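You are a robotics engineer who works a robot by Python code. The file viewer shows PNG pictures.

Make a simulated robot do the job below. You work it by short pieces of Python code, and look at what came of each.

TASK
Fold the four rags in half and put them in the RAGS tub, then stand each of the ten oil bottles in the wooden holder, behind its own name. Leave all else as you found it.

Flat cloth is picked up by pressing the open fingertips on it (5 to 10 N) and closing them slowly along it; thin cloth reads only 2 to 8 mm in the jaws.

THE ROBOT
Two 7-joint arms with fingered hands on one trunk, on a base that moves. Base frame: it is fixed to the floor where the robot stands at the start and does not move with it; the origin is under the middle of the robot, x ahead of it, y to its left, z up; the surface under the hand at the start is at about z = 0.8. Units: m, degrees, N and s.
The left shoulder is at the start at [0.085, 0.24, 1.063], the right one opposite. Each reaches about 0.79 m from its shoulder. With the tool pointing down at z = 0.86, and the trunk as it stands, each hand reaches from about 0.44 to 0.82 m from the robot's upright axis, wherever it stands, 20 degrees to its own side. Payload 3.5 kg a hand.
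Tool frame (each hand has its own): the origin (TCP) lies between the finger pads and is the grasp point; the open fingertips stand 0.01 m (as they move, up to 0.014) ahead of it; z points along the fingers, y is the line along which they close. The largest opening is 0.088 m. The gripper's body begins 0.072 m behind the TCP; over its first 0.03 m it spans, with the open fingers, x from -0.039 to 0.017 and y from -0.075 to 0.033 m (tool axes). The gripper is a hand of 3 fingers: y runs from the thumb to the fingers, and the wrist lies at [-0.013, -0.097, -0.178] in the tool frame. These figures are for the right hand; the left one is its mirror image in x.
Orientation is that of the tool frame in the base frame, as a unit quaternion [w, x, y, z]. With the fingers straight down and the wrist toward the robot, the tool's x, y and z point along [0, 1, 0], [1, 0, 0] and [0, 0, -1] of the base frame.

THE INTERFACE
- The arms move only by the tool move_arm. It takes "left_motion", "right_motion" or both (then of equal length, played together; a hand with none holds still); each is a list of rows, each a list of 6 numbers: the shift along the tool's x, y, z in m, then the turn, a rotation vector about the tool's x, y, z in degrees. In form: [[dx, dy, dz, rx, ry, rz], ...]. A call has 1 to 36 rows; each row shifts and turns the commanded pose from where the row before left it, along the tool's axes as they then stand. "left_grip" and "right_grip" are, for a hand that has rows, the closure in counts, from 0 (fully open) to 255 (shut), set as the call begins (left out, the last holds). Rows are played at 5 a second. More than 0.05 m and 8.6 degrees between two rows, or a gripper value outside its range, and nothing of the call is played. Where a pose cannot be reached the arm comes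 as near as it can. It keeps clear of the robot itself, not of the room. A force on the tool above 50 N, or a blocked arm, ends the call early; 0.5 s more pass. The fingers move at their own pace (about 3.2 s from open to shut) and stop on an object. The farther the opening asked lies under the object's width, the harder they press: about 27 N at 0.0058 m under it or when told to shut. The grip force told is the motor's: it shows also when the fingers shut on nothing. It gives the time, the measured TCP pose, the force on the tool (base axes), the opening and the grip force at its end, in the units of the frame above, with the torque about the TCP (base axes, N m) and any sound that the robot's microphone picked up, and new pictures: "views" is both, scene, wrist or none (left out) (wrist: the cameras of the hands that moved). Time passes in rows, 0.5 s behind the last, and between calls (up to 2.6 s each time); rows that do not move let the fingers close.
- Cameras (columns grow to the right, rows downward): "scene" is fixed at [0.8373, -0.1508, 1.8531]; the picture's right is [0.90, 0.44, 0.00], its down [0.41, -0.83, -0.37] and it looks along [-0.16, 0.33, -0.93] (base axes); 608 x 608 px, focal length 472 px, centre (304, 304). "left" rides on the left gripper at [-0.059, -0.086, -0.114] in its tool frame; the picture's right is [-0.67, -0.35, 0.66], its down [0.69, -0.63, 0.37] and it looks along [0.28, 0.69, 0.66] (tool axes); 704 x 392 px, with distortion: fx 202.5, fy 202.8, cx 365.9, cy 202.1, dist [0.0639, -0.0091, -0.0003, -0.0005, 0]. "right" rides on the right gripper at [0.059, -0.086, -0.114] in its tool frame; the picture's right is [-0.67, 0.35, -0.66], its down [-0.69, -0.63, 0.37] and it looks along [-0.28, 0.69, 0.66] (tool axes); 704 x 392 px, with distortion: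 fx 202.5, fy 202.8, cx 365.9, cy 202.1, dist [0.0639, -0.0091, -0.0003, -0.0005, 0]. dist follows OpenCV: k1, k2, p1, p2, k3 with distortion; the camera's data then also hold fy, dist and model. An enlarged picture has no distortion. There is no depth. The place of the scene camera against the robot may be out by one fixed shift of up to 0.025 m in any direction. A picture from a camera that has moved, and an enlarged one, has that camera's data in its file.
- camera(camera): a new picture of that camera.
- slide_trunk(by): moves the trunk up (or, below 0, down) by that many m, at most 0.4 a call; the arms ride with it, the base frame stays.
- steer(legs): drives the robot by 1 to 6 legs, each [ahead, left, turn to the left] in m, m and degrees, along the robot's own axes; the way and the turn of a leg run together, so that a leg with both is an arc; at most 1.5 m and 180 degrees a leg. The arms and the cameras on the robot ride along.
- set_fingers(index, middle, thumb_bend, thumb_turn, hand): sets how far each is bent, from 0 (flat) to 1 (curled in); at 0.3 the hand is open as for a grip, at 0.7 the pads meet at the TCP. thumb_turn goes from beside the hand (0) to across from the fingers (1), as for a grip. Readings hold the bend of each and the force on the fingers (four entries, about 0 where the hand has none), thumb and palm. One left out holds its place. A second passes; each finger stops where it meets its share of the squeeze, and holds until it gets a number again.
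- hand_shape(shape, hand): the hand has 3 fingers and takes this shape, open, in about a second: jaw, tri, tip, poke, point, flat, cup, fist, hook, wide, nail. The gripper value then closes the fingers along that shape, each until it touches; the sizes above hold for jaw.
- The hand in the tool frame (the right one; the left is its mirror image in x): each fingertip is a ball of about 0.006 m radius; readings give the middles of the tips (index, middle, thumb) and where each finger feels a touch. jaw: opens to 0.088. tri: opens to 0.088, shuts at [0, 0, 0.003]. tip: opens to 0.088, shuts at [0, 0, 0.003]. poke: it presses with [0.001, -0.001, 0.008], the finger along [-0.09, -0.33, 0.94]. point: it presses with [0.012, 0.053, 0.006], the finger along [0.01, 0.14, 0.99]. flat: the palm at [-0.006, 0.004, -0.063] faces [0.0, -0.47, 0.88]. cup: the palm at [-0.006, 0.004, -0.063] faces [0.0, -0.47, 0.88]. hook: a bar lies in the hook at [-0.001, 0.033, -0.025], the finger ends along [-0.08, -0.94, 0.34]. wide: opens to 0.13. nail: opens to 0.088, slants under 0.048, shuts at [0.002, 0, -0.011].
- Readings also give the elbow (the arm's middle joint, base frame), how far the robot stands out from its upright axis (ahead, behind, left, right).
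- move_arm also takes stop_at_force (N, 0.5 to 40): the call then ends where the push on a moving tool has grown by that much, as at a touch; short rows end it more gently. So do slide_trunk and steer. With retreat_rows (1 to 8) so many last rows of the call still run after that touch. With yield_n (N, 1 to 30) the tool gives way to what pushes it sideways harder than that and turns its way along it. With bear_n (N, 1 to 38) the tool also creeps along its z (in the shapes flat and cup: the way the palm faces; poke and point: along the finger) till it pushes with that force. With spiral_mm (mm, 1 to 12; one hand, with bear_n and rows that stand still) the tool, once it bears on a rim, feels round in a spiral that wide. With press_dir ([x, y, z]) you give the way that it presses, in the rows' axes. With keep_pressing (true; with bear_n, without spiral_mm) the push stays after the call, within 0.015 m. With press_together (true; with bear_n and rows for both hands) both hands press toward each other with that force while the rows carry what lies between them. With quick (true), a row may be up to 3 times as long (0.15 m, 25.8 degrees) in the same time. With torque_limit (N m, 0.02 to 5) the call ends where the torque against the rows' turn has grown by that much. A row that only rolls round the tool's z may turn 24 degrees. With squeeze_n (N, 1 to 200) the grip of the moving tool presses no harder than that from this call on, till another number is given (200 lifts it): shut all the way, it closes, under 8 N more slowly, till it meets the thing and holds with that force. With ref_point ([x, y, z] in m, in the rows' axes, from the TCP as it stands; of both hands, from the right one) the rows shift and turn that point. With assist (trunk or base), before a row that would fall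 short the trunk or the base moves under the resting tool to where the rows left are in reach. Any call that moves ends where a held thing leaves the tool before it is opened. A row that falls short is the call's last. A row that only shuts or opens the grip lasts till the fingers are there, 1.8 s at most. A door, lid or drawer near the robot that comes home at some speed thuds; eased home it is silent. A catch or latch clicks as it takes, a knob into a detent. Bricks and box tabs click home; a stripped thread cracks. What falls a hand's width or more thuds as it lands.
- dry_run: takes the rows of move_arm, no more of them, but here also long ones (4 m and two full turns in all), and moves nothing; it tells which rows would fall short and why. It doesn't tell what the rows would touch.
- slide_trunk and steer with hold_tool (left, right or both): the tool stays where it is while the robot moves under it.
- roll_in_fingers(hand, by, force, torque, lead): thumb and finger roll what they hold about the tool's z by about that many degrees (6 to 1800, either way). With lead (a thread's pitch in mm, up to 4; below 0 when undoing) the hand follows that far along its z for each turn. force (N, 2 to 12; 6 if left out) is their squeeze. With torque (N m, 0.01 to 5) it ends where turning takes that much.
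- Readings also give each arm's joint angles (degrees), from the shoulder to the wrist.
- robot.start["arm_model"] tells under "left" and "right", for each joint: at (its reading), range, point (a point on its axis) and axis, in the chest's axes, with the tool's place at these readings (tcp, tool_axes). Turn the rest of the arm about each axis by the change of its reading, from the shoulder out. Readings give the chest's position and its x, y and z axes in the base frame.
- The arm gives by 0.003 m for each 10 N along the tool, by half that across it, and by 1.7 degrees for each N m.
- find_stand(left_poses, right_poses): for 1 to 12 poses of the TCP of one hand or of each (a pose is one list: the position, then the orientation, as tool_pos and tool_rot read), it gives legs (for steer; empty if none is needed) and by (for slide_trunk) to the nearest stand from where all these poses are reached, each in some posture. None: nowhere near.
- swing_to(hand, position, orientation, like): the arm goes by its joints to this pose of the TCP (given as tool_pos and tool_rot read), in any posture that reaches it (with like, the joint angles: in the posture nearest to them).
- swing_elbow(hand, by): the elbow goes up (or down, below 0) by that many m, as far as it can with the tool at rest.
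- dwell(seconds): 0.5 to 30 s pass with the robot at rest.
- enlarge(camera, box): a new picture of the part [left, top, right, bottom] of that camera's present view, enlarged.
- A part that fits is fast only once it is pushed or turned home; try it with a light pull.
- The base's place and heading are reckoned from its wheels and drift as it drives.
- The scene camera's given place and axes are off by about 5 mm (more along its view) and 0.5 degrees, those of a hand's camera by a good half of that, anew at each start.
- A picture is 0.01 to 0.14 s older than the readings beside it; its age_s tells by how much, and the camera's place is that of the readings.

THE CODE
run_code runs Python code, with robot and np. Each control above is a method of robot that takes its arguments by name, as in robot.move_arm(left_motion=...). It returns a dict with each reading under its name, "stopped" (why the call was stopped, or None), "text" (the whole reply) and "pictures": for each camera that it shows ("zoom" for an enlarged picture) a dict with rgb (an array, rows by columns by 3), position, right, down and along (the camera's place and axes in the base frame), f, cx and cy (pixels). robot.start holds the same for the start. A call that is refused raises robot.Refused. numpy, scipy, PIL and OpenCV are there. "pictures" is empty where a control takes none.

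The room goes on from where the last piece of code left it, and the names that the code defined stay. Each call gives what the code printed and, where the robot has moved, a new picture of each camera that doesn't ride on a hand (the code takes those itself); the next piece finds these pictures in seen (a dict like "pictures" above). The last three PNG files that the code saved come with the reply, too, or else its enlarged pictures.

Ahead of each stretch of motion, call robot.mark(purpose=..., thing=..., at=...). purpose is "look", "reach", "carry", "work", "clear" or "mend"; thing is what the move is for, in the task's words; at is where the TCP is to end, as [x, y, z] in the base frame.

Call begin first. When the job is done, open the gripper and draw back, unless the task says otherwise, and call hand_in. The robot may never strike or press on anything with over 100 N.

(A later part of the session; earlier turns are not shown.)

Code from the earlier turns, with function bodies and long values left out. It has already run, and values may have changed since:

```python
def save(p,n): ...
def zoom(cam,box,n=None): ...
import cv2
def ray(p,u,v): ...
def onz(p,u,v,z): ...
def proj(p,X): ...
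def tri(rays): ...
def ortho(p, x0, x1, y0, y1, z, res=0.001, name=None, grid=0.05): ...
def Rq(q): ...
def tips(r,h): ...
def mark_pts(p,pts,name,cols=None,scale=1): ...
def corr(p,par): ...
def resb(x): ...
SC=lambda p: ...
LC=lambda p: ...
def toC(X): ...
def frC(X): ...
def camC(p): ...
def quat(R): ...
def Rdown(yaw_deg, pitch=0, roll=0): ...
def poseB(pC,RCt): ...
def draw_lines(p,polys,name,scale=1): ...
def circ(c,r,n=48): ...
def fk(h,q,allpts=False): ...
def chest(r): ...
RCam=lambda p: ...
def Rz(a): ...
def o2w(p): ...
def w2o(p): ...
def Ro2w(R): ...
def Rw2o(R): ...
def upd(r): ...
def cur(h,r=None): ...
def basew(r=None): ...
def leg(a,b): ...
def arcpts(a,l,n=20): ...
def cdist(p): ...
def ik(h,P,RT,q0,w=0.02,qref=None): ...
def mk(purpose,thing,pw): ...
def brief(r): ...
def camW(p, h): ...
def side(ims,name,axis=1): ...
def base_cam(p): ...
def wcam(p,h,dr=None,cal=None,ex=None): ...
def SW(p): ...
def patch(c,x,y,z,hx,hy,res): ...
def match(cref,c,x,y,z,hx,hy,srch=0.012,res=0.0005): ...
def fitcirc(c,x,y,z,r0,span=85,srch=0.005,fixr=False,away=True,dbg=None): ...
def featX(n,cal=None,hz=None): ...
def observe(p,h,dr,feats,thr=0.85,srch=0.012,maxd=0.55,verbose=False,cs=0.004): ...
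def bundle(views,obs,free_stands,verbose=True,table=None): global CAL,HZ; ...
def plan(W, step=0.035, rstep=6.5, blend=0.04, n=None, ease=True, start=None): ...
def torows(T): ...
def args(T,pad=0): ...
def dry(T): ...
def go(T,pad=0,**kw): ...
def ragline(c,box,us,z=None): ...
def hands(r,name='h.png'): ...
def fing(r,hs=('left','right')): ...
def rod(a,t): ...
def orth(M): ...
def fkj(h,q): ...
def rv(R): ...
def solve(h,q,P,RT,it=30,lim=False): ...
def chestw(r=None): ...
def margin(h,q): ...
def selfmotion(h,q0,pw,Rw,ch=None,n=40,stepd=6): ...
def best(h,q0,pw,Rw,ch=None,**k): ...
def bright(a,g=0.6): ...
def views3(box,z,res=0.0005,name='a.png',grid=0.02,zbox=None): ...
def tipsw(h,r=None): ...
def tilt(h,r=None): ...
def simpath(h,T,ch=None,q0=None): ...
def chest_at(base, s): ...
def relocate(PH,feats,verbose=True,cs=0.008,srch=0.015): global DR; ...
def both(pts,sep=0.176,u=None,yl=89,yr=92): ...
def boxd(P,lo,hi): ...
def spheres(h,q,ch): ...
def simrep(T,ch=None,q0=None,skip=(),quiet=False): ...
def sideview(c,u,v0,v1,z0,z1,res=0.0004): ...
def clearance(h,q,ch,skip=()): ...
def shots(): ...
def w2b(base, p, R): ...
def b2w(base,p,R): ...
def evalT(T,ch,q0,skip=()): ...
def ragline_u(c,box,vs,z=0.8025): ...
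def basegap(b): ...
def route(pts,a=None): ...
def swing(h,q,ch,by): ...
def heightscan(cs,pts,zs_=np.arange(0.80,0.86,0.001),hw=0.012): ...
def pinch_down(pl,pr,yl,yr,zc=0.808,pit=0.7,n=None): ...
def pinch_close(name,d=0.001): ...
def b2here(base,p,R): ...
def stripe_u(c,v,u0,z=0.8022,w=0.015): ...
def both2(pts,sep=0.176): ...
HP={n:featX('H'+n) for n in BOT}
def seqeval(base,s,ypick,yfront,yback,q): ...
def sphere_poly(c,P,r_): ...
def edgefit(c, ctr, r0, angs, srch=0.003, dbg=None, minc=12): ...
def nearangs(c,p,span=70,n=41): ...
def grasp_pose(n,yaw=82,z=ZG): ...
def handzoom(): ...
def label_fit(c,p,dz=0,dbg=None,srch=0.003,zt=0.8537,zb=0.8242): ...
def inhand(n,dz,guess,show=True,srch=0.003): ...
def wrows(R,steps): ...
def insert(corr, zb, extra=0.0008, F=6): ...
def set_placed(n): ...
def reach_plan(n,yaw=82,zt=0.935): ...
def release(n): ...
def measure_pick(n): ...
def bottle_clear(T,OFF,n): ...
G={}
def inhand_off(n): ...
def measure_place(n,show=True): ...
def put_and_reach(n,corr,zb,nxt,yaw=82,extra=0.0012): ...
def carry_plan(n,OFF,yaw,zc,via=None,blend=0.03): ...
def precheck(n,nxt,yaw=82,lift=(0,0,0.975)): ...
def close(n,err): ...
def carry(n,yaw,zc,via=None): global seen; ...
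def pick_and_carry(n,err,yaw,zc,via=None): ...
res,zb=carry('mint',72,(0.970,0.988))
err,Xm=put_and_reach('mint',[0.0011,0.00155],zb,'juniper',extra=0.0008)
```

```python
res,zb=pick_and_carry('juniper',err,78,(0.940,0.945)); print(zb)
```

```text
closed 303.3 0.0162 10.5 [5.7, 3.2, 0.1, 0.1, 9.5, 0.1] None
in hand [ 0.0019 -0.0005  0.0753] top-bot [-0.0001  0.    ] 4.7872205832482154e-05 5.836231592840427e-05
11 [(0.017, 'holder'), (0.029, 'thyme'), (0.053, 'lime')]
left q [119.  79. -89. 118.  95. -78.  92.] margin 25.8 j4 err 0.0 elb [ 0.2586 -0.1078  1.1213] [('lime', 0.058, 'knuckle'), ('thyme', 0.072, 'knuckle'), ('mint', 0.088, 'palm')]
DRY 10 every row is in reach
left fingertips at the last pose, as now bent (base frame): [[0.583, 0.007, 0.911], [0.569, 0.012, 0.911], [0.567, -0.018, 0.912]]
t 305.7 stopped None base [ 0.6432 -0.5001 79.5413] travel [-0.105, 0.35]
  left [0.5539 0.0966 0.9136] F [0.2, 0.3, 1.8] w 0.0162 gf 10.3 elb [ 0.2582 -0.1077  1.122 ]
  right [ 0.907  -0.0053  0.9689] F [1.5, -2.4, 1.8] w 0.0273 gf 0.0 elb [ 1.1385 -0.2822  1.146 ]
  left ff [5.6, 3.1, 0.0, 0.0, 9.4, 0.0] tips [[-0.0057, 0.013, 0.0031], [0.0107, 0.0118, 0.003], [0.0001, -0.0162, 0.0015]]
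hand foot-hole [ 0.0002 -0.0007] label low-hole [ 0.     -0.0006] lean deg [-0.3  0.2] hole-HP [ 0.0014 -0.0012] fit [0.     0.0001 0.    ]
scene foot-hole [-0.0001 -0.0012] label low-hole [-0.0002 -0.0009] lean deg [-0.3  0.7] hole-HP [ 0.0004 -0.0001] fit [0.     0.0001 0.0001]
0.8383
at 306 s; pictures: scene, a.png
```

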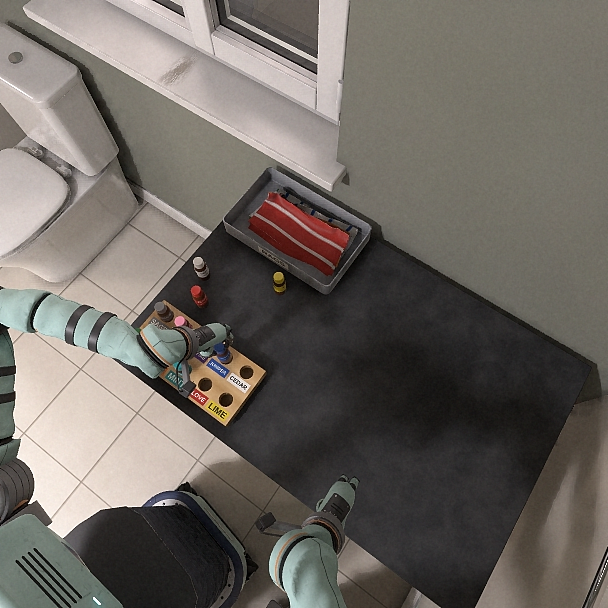

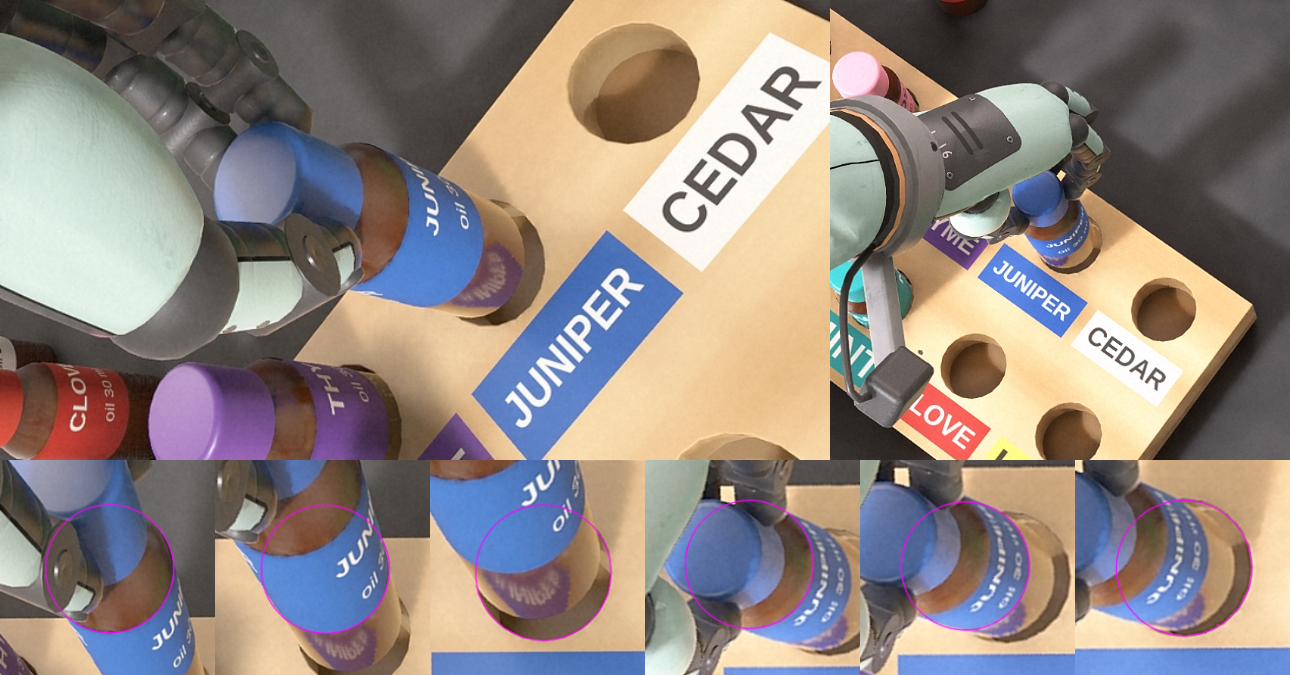

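```python
precheck('juniper','clove')
err,Xm=put_and_reach('juniper',[0.0,0.00085],zb,'clove',extra=0.0008)
```

```text
left q [117.  90. -86.  97. 108. -76.  60.] margin 26.1 j4 err 0.0 elb [ 0.2177 -0.1481  1.121 ] [('cedar', 0.054, 'knuckle'), ('sage', 0.057, 'palm'), ('rose', 0.057, 'palm')]
DRY 14 every row is in reach
left fingertips at the last pose, as now bent (base frame): [[0.461, 0.111, 0.972], [0.446, 0.115, 0.971], [0.446, 0.085, 0.972]]
t 308.4 stopped None base [ 0.6433 -0.5002 79.5413] travel [-0.105, 0.35]
  left [0.554  0.0977 0.8853] F [-0.5, 0.6, 2.3] w 0.0159 gf 9.8 elb [ 0.2604 -0.1032  1.113 ]
  right [ 0.9071 -0.0053  0.9686] F [1.5, -2.6, 1.9] w 0.0273 gf 0.1 elb [ 1.1385 -0.2822  1.146 ]
  left ff [5.9, 4.2, 0.1, 0.1, 9.7, 0.0] tips [[-0.0057, 0.013, 0.0031], [0.0091, 0.0116, 0.0023], [0.0001, -0.0162, 0.0015]]
[]
foot z 0.8099999999999999
open 309.8 0.039 [0.0, 0.0, 0.0, 0.0, 0.1, 0.0] None []
after release [ 0.0024 -0.0009  0.0338] 5.3748785228584575e-05
left q [108.  89. -91. 102.  93. -61.  63.] margin 25.2 j4 err 0.0 elb [ 0.213  -0.1427  1.0965] [('thyme', 0.049, 'knuckle'), ('cedar', 0.05, 'knuckle'), ('sage', 0.052, 'palm')]
DRY 12 every row is in reach
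left fingertips at the last pose, as now bent (base frame): [[0.465, 0.123, 0.872], [0.451, 0.128, 0.872], [0.443, 0.076, 0.873]]
t 312.6 stopped None base [ 0.6433 -0.5002 79.5413] travel [-0.105, 0.35]
  left [0.415  0.1758 0.8746] F [1.2, -0.1, 1.7] w 0.0396 gf 0.0 elb [ 0.2121 -0.1439  1.096 ]
  right [ 0.9069 -0.0052  0.9689] F [1.4, -2.4, 1.8] w 0.0273 gf 0.0 elb [ 1.1385 -0.2822  1.145 ]
clove top [ 0.0003 -0.0005] 4e-05 bot [ 0.0004 -0.0003] 6e-05 bottle - grasp point [-0.0006 -0.0009]
at 313 s; pictures: scene, l.png, a.png
```

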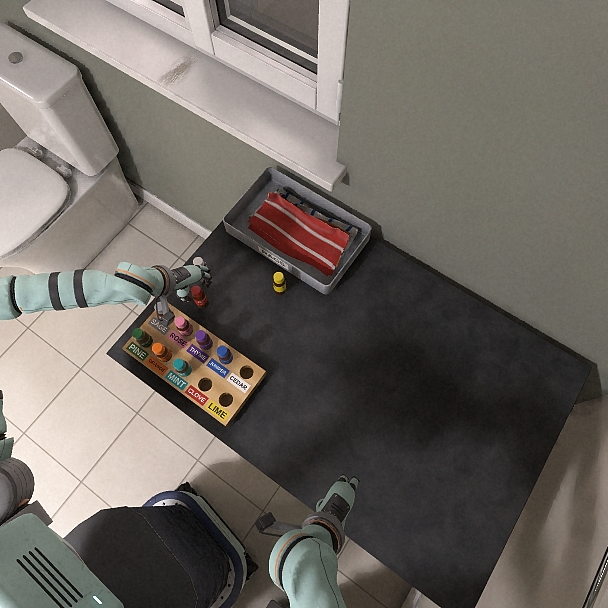

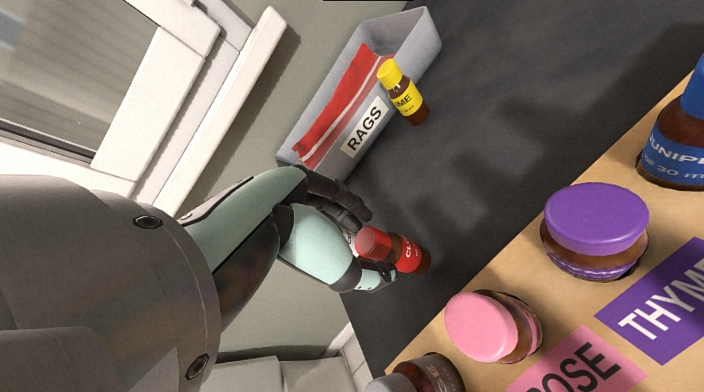

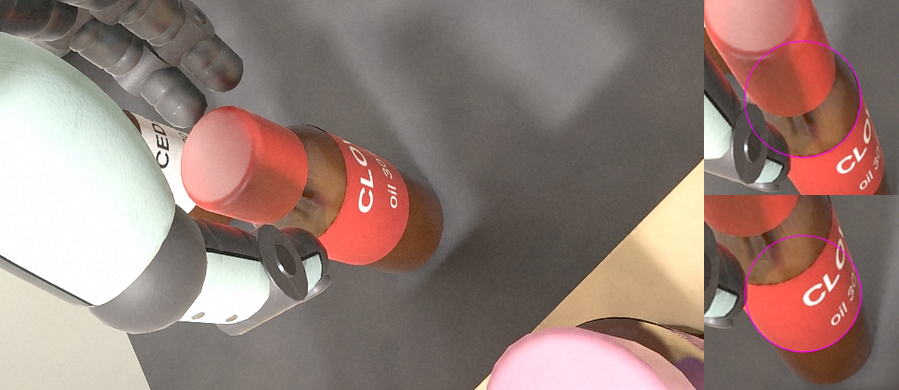

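```python
AIM=np.array([0.0014,-0.0006,0])
res,zb=pick_and_carry('clove',err,72,(0.985,0.987)); print(zb)
```

```text
closed 314.5 0.0159 6.6 [5.1, 1.4, 0.0, 0.0, 6.7, 0.0] None
in hand [ 0.0016 -0.0012  0.0751] top-bot [-0.      0.0002] 4.701825665893132e-05 4.9895018328442384e-05
16 [(0.016, 'thyme'), (0.017, 'rose'), (0.021, 'mint')]
left q [121.  85. -89. 134.  95. -79.  97.] margin 10.3 j4 err 0.0 elb [ 0.2361 -0.132   1.1292] [('cedar', 0.049, 'knuckle'), ('sage', 0.052, 'palm'), ('rose', 0.052, 'palm')]
DRY 15 every row is in reach
left fingertips at the last pose, as now bent (base frame): [[0.572, -0.066, 0.91], [0.558, -0.059, 0.911], [0.553, -0.089, 0.912]]
t 317.9 stopped None base [ 0.6433 -0.5002 79.5413] travel [-0.105, 0.35]
  left [0.555  0.0233 0.9142] F [0.6, 0.7, 1.2] w 0.0147 gf 9.9 elb [ 0.2344 -0.1326  1.127 ]
  right [ 0.907  -0.0053  0.9689] F [1.6, -2.4, 1.8] w 0.0273 gf 0.0 elb [ 1.1385 -0.2822  1.145 ]
  left ff [7.0, 2.9, 0.1, 0.0, 9.2, 0.1] tips [[-0.0051, 0.0125, 0.0035], [0.0086, 0.0118, 0.003], [0.0004, -0.0154, 0.0033]]
hand foot-hole [0.0004 0.0001] label low-hole [ 0.0006 -0.0001] lean deg [ 0.3 -0.5] hole-HP [ 0.0011 -0.0012] fit [0.0001 0.0001 0.    ]
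scene foot-hole [ 0.0088 -0.0004] label low-hole [ 0.0058 -0.0009] lean deg [-6.9 -1. ] hole-HP [ 0.0004 -0.    ] fit [0.0005 0.0001 0.0001]
0.8391000000000001
at 318 s; pictures: scene, a.png
```

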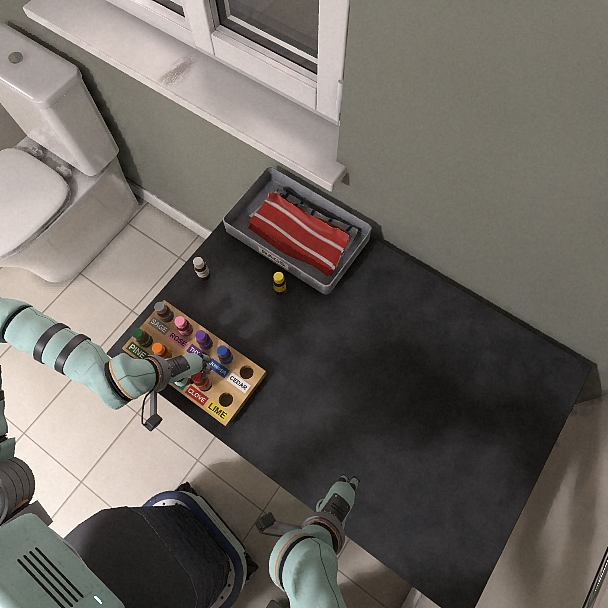

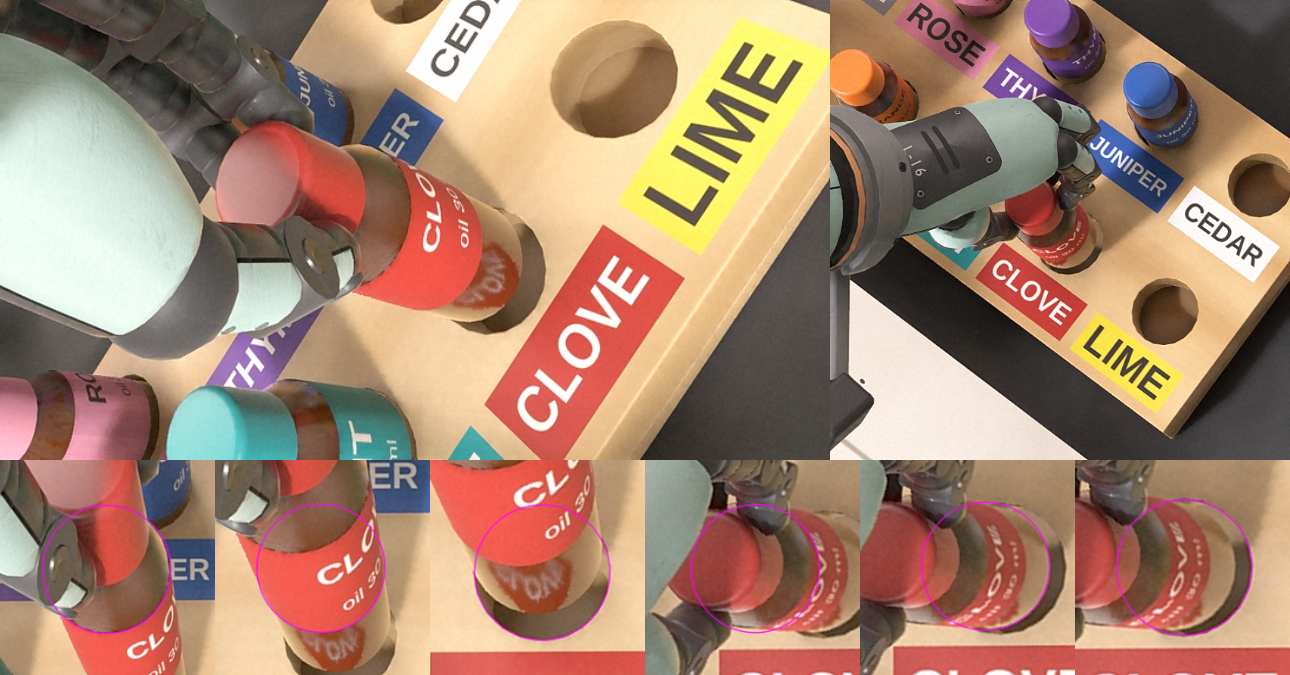

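```python
err,Xm=put_and_reach('clove',[-0.0003,0.0001],zb,'cedar',extra=0.0008)
```

```text
t 320.8 stopped None base [ 0.6433 -0.5002 79.5413] travel [-0.105, 0.35]
  left [0.5546 0.024  0.8849] F [1.0, -0.4, 3.0] w 0.0159 gf 10.2 elb [ 0.235  -0.1253  1.114 ]
  right [ 0.9071 -0.0053  0.9689] F [1.4, -2.1, 1.6] w 0.0273 gf 0.0 elb [ 1.1385 -0.2822  1.145 ]
  left ff [7.5, 2.7, 0.0, 0.0, 9.9, 0.0] tips [[-0.0051, 0.0125, 0.0035], [0.0086, 0.0118, 0.003], [-0.0007, -0.0152, 0.0023]]
[]
foot z 0.8098
open 322.1 0.0399 [0.1, 0.0, 0.0, 0.0, 0.0, 0.0] None []
after release [ 0.0015 -0.0028  0.0338] 6.819014780348048e-05
left q [105.  84. -89.  83. 102. -57.  45.] margin 9.0 j4 err 0.0 elb [ 0.2281 -0.1216  1.0833] [('mint', 0.049, 'knuckle'), ('juniper', 0.05, 'knuckle'), ('thyme', 0.065, 'knuckle')]
DRY 16 every row is in reach
left fingertips at the last pose, as now bent (base frame): [[0.432, 0.188, 0.872], [0.419, 0.191, 0.872], [0.411, 0.139, 0.873]]
t 325.6 stopped None base [ 0.6433 -0.5002 79.5413] travel [-0.105, 0.35]
  left [0.3715 0.2333 0.8751] F [0.7, -0.7, 1.1] w 0.0399 gf 0.1 elb [ 0.2264 -0.1229  1.084 ]
  right [ 0.9068 -0.0051  0.9689] F [1.2, -1.6, 1.9] w 0.0273 gf 0.0 elb [ 1.1385 -0.2822  1.146 ]
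cedar top [ 0.0004 -0.0002] 5e-05 bot [ 0.0005 -0.0001] 6e-05 bottle - grasp point [0.0001 0.0001]
at 326 s; pictures: scene, l.png, a.png
```

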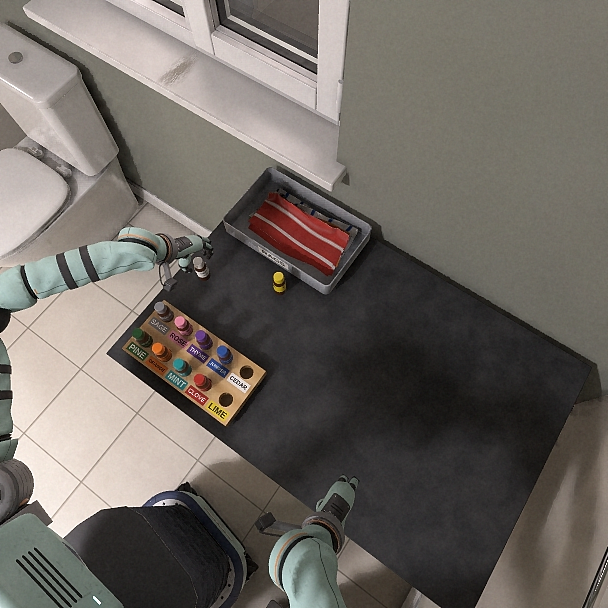

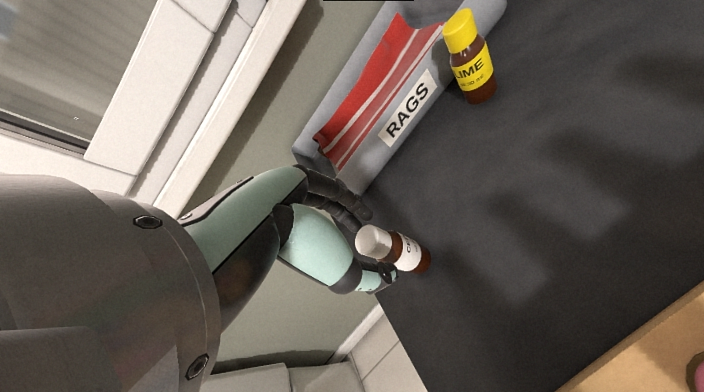

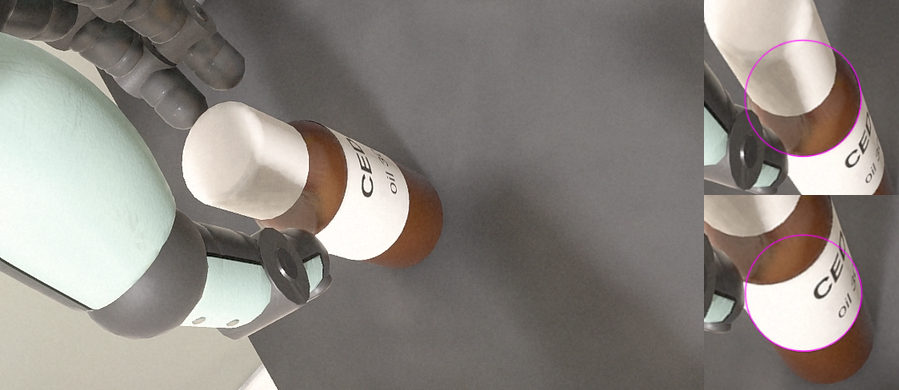

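```python
res,zb=pick_and_carry('cedar',err,78,(0.960,0.990)); print(zb)
```

```text
closed 328.1 0.0156 7.9 [4.5, 3.7, 0.1, 0.1, 8.0, 0.0] None
in hand [ 0.0017 -0.0003  0.0756] top-bot [0.0001 0.    ] 7.34940123249643e-05 5.983332773029648e-05
17 [(0.013, 'juniper'), (0.029, 'thyme'), (0.033, 'holder')]
left q [123.  68. -92. 113.  95. -80.  99.] margin 30.5 j4 err 0.0 elb [ 0.3081 -0.0801  1.1329] [('juniper', 0.072, 'knuckle'), ('sage', 0.082, 'wrist'), ('rose', 0.082, 'cam')]
DRY 16 every row is in reach
left fingertips at the last pose, as now bent (base frame): [[0.641, -0.002, 0.91], [0.627, 0.001, 0.91], [0.625, -0.028, 0.91]]
t 331.8 stopped None base [ 0.6433 -0.5002 79.5413] travel [-0.105, 0.35]
  left [0.6122 0.0971 0.9129] F [1.4, 0.9, 1.0] w 0.0144 gf 9.9 elb [ 0.3071 -0.0812  1.133 ]
  right [ 0.9072 -0.0053  0.9689] F [0.7, -1.9, 1.1] w 0.0273 gf 0.2 elb [ 1.1385 -0.2822  1.145 ]
  left ff [5.3, 5.1, 0.0, 0.0, 9.3, 0.1] tips [[-0.0047, 0.0141, 0.0029], [0.0089, 0.0112, 0.0036], [-0.0003, -0.0159, 0.0029]]
hand foot-hole [ 0.0006 -0.0004] label low-hole [ 0.0007 -0.0005] lean deg [ 0.3 -0.2] hole-HP [ 0.0014 -0.0009] fit [0.0001 0.0001 0.0001]
scene foot-hole [ 0.0086 -0.0041] label low-hole [ 0.0049 -0.0025] lean deg [-8.4  3.6] hole-HP [ 0.0003 -0.0001] fit [0.0001 0.0001 0.0001]
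0.8373
at 332 s; pictures: scene, a.png
```

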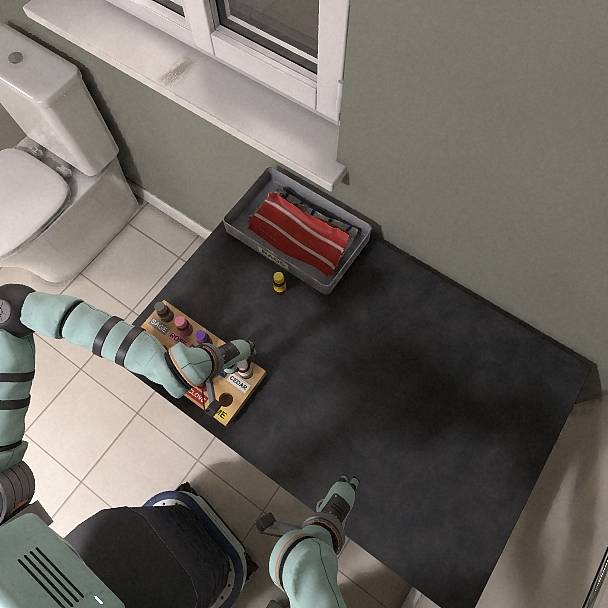

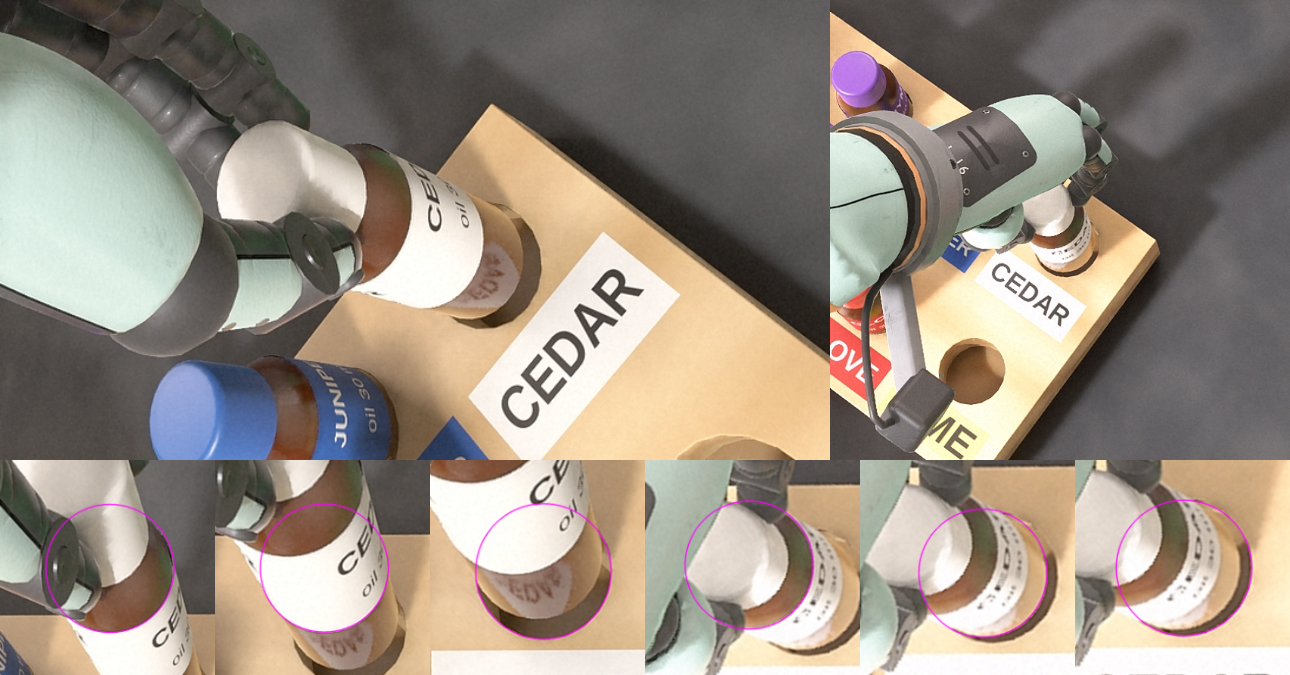

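```python
precheck('cedar','lime')
err,Xm=put_and_reach('cedar',[-0.0005,0.00055],zb,'lime',extra=0.0008)
```

```text
left q [118.  49. -83.  43. 110. -77.  47.] margin 30.5 j4 err 0.0 elb [ 0.4014 -0.0406  1.1021] [('juniper', 0.072, 'knuckle'), ('rimF', 0.077, 'knuckle'), ('clove', 0.088, 'palm')]
DRY 16 every row is in reach
left fingertips at the last pose, as now bent (base frame): [[0.614, 0.219, 0.974], [0.6, 0.221, 0.973], [0.6, 0.192, 0.973]]
t 334.3 stopped None base [ 0.6433 -0.5002 79.5413] travel [-0.105, 0.35]
  left [0.6123 0.0974 0.8857] F [1.0, 1.2, 2.1] w 0.0144 gf 9.6 elb [ 0.308 -0.075  1.12 ]
  right [ 0.9073 -0.0052  0.9688] F [0.8, -1.7, 1.1] w 0.0273 gf 0.0 elb [ 1.1385 -0.2822  1.145 ]
  left ff [5.4, 5.3, 0.1, 0.0, 9.4, 0.0] tips [[-0.0051, 0.0132, 0.0027], [0.0089, 0.0112, 0.0036], [-0.0003, -0.0159, 0.0029]]
[]
foot z 0.8101
open 335.6 0.0381 [0.1, 0.0, 0.0, 0.0, 0.0, 0.0] None []
after release [ 0.0019 -0.0017  0.0338] 5.244752079793663e-05
left q [109.  50. -86.  52. 101. -64.  51.] margin 29.6 j4 err 0.0 elb [ 0.3816 -0.0355  1.0608] [('juniper', 0.049, 'knuckle'), ('clove', 0.065, 'palm'), ('rimF', 0.07, 'knuckle')]
DRY 14 every row is in reach
left fingertips at the last pose, as now bent (base frame): [[0.617, 0.23, 0.874], [0.604, 0.236, 0.873], [0.596, 0.183, 0.874]]
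t 339.0 stopped None base [ 0.6433 -0.5002 79.5413] travel [-0.105, 0.35]
  left [0.5463 0.3104 0.8767] F [0.0, 0.1, 2.0] w 0.0384 gf 0.1 elb [ 0.3773 -0.0375  1.064 ]
  right [ 0.9072 -0.0052  0.9688] F [0.4, -1.6, 1.2] w 0.0273 gf 0.1 elb [ 1.1385 -0.2822  1.146 ]
lime top [0.0011 0.    ] 5e-05 bot [ 0.0012 -0.    ] 5e-05 bottle - grasp point [ 0.0009 -0.0002]
at 339 s; pictures: scene, l.png, a.png
```

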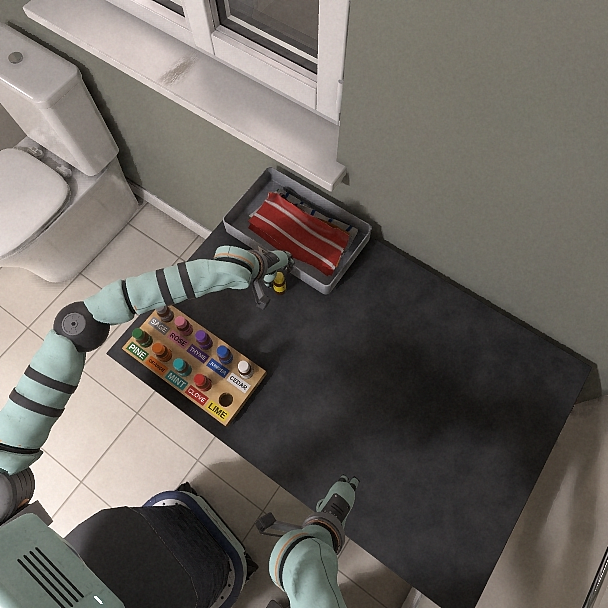

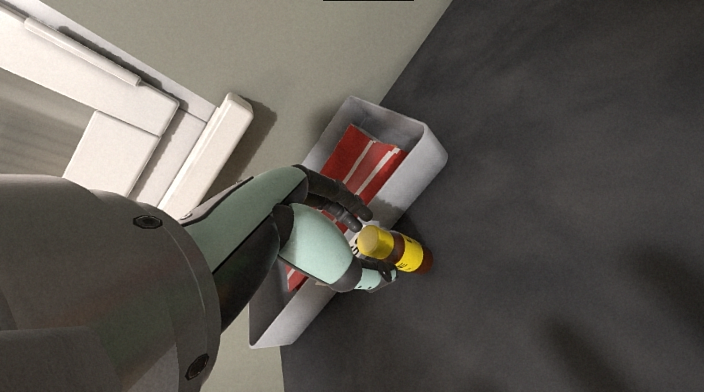

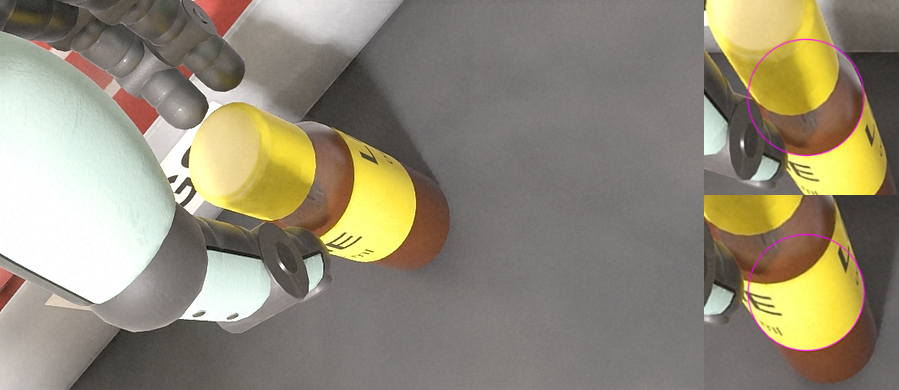

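```python
res,zb=pick_and_carry('lime',err*0.9,72,(0.972,0.993)); print(zb)
```

```text
closed 341.1 0.0156 8.8 [4.4, 3.1, 0.0, 0.0, 6.9, 0.0] None
in hand [ 0.0011 -0.001   0.077 ] top-bot [0.0003 0.0005] 2.8880771944132105e-05 4.037126974299962e-05
18 [(0.014, 'cedar'), (0.019, 'juniper'), (0.029, 'clove')]
left q [126.  73. -92. 129.  95. -81. 105.] margin 14.8 j4 err 0.0 elb [ 0.2892 -0.0966  1.1449] [('rimF', 0.071, 'knuckle'), ('clove', 0.074, 'knuckle'), ('cedar', 0.075, 'knuckle')]
DRY 17 every row is in reach
left fingertips at the last pose, as now bent (base frame): [[0.629, -0.074, 0.912], [0.615, -0.07, 0.912], [0.61, -0.098, 0.912]]
t 344.8 stopped None base [ 0.6433 -0.5002 79.5413] travel [-0.105, 0.35]
  left [0.6125 0.024  0.9154] F [0.6, 0.2, 0.8] w 0.015 gf 9.8 elb [ 0.2887 -0.0969  1.143 ]
  right [ 0.9071 -0.0052  0.9688] F [0.1, -1.5, -0.1] w 0.0273 gf 0.1 elb [ 1.1386 -0.2821  1.145 ]
  left ff [6.4, 3.2, 0.0, 0.0, 9.2, 0.1] tips [[-0.0049, 0.0141, 0.0027], [0.009, 0.0122, 0.0031], [0.0003, -0.0153, 0.002]]
hand foot-hole [ 0.0001 -0.0002] label low-hole [0.0006 0.0004] lean deg [1.  1.3] hole-HP [ 0.0015 -0.0015] fit [0.     0.0001 0.    ]
scene foot-hole [ 0.0078 -0.0022] label low-hole [ 0.0045 -0.0009] lean deg [-7.4  2.9] hole-HP [ 0.0003 -0.0001] fit [0.     0.0001 0.0001]
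0.8384
at 345 s; pictures: scene, a.png
```

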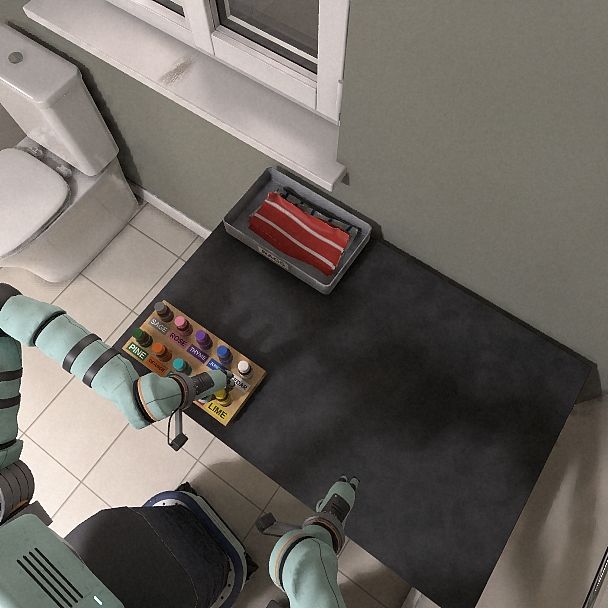

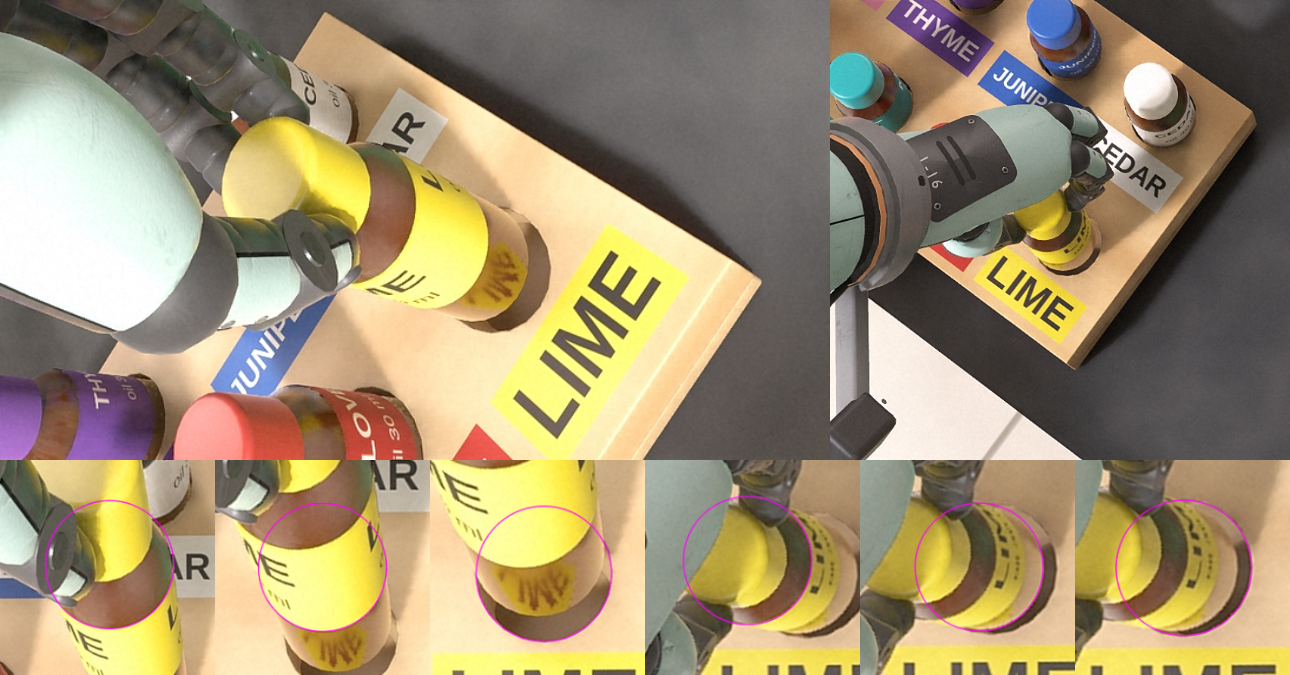

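```python
r=insert([-0.0001,0.0001],zb,extra=0.0008)
zf=0.8+cur('left')[0][2]-G['zg']; print('foot z',zf)
assert not r['stopped'] and zf<0.8125 and abs(r['left_force'][2])<7
r=release('lime'); assert r['left_grip_width']>0.034
set_placed('lime')
p0,R0=cur('left'); pe=np.array([0.60,-0.005,1.04]); Re=Rdown(66)
T=plan({'left':[(p0+[0,0,0.07],R0),(pe,Re)]},step=0.03,blend=0.03); simrep(T,skip=('lime',)); dry(T)
```

```text
t 347.5 stopped None base [ 0.6433 -0.5002 79.5413] travel [-0.105, 0.35]
  left [0.612  0.0241 0.8868] F [1.0, -0.1, 2.8] w 0.015 gf 9.7 elb [ 0.2902 -0.0885  1.128 ]
  right [ 0.9072 -0.0053  0.9688] F [-0.1, -1.6, -0.1] w 0.0273 gf 0.0 elb [ 1.1386 -0.2821  1.145 ]
  left ff [6.5, 3.2, 0.0, 0.0, 9.5, 0.0] tips [[-0.0049, 0.0141, 0.0027], [0.009, 0.0122, 0.0031], [-0.0009, -0.0151, 0.0027]]
[]
foot z 0.8098
open 349.1 0.0372 [0.1, 0.0, 0.1, 0.1, 0.1, 0.0] None []
left q [140.  80. -84. 124. 121. -90.  90.] margin 13.8 j4 err 0.0 elb [ 0.268  -0.1382  1.1848] [('clove', 0.05, 'knuckle'), ('cedar', 0.052, 'knuckle'), ('juniper', 0.066, 'knuckle')]
DRY 8 every row is in reach
left fingertips at the last pose, as now bent (base frame): [[0.619, -0.093, 1.036], [0.607, -0.084, 1.036], [0.585, -0.133, 1.037]]
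at 349 s; pictures: scene
```

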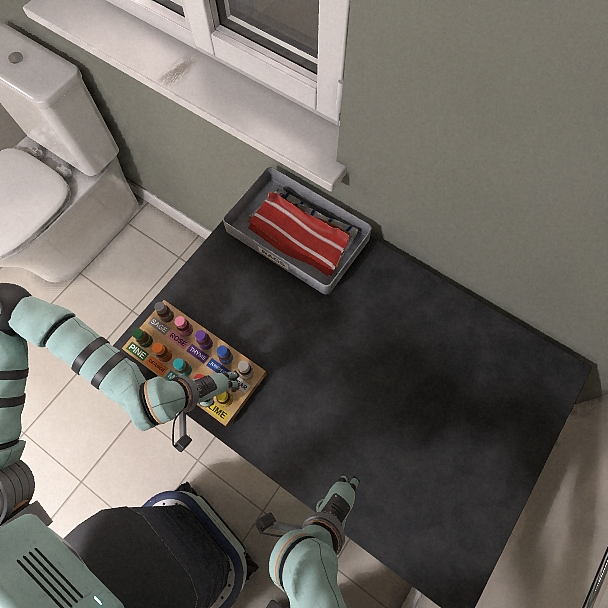

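```python
mk('clear','lime oil bottle',pe)
A=args(T,1); A['right_motion']=[[0.]*6]*len(A['left_motion'])
r=upd(robot.move_arm(**A,left_grip=0,right_grip=0,views='both')); brief(r); print([x for x in r['text'].split('\n') if 'ound' in x])
save(r['pictures']['left'],'l.png')
z1=zoom('scene',[105,285,280,440]); z2=zoom('scene',[210,150,385,305])
side([cv2.resize(z1['rgb'],(700,620)),cv2.resize(bright(z2['rgb'],0.8),(700,620))],'a.png')
```

```text
t 351.4 stopped None base [ 0.6433 -0.5002 79.5413] travel [-0.105, 0.35]
  left [ 0.6003 -0.0049  1.0407] F [1.5, -0.4, 0.4] w 0.0798 gf 0.0 elb [ 0.2672 -0.1396  1.187 ]
  right [ 0.9071 -0.0052  0.9688] F [0.2, -1.5, 0.1] w 0.0816 gf 0.1 elb [ 1.1385 -0.2822  1.146 ]
[]
at 352 s; pictures: scene, l.png, a.png
```

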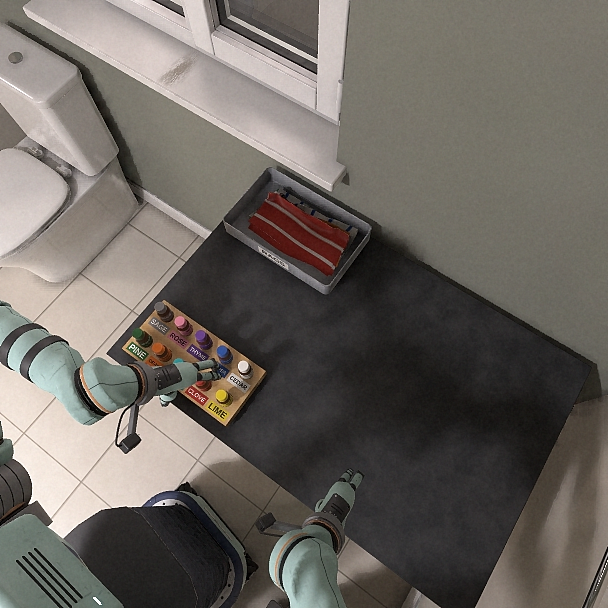

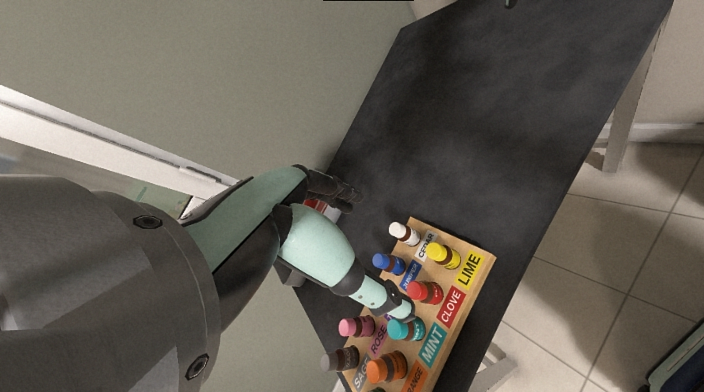

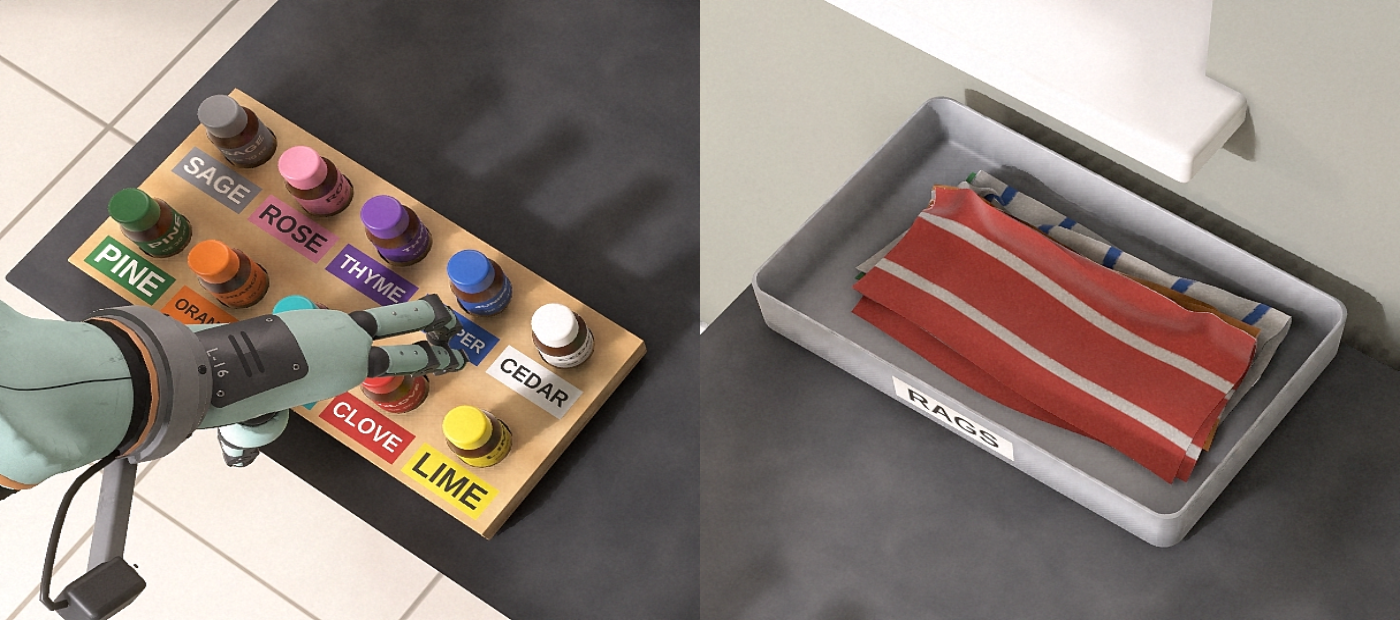

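```python
zs=zoom('scene',[125,290,265,420]); cz=SW(zs)
zl=zoom('left',[310,200,500,392]); cl=wcam(zl,'left'); save(zl,'z.png')
for n in HP:
    out=[]
    for c in (cz,cl):
        X,rad,e=fitcirc(c,HP[n][0],HP[n][1],0.8928,0.01135,span=95,fixr=True); out.append((np.round((X-HP[n])[:2]*1000,1).tolist(),round(e*1000,2)))
    print(n,out)
```

```text
orange [([-0.3, -0.1], np.float64(0.13)), ([1.5, -0.9], np.float64(0.15))]
rose [([-0.1, -0.6], np.float64(0.06)), ([1.4, -1.2], np.float64(0.07))]
cedar [([0.6, -0.5], np.float64(0.06)), ([1.7, -1.1], np.float64(0.05))]
pine [([0.5, 0.1], np.float64(0.14)), ([-3.5, -5.8], np.float64(0.29))]
clove [([3.8, 4.7], np.float64(0.52)), ([1.3, -2.1], np.float64(0.22))]
lime [([0.7, -0.7], np.float64(0.09)), ([1.5, -1.6], np.float64(0.23))]
thyme [([-0.6, 0.6], np.float64(0.06)), ([0.7, -4.2], np.float64(0.44))]
juniper [([1.2, 0.3], np.float64(0.04)), ([2.5, -0.9], np.float64(0.13))]
mint [([1.5, -0.9], np.float64(0.16)), ([2.9, -1.4], np.float64(0.1))]
sage [([-1.0, 0.1], np.float64(0.06)), ([1.1, -0.8], np.float64(0.38))]
at 354 s; pictures: z.png
```

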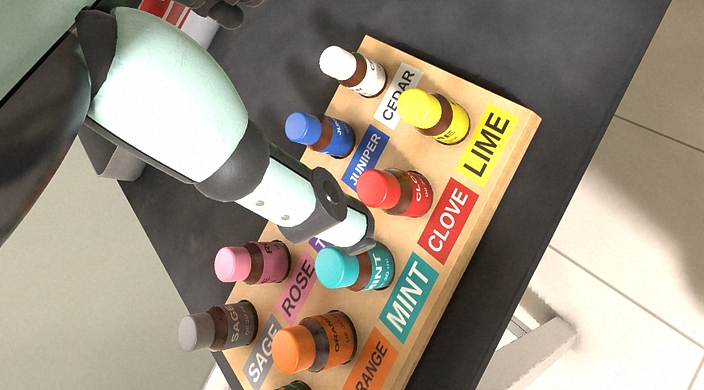

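Request:
hand_in()

```text
Handed in.
```

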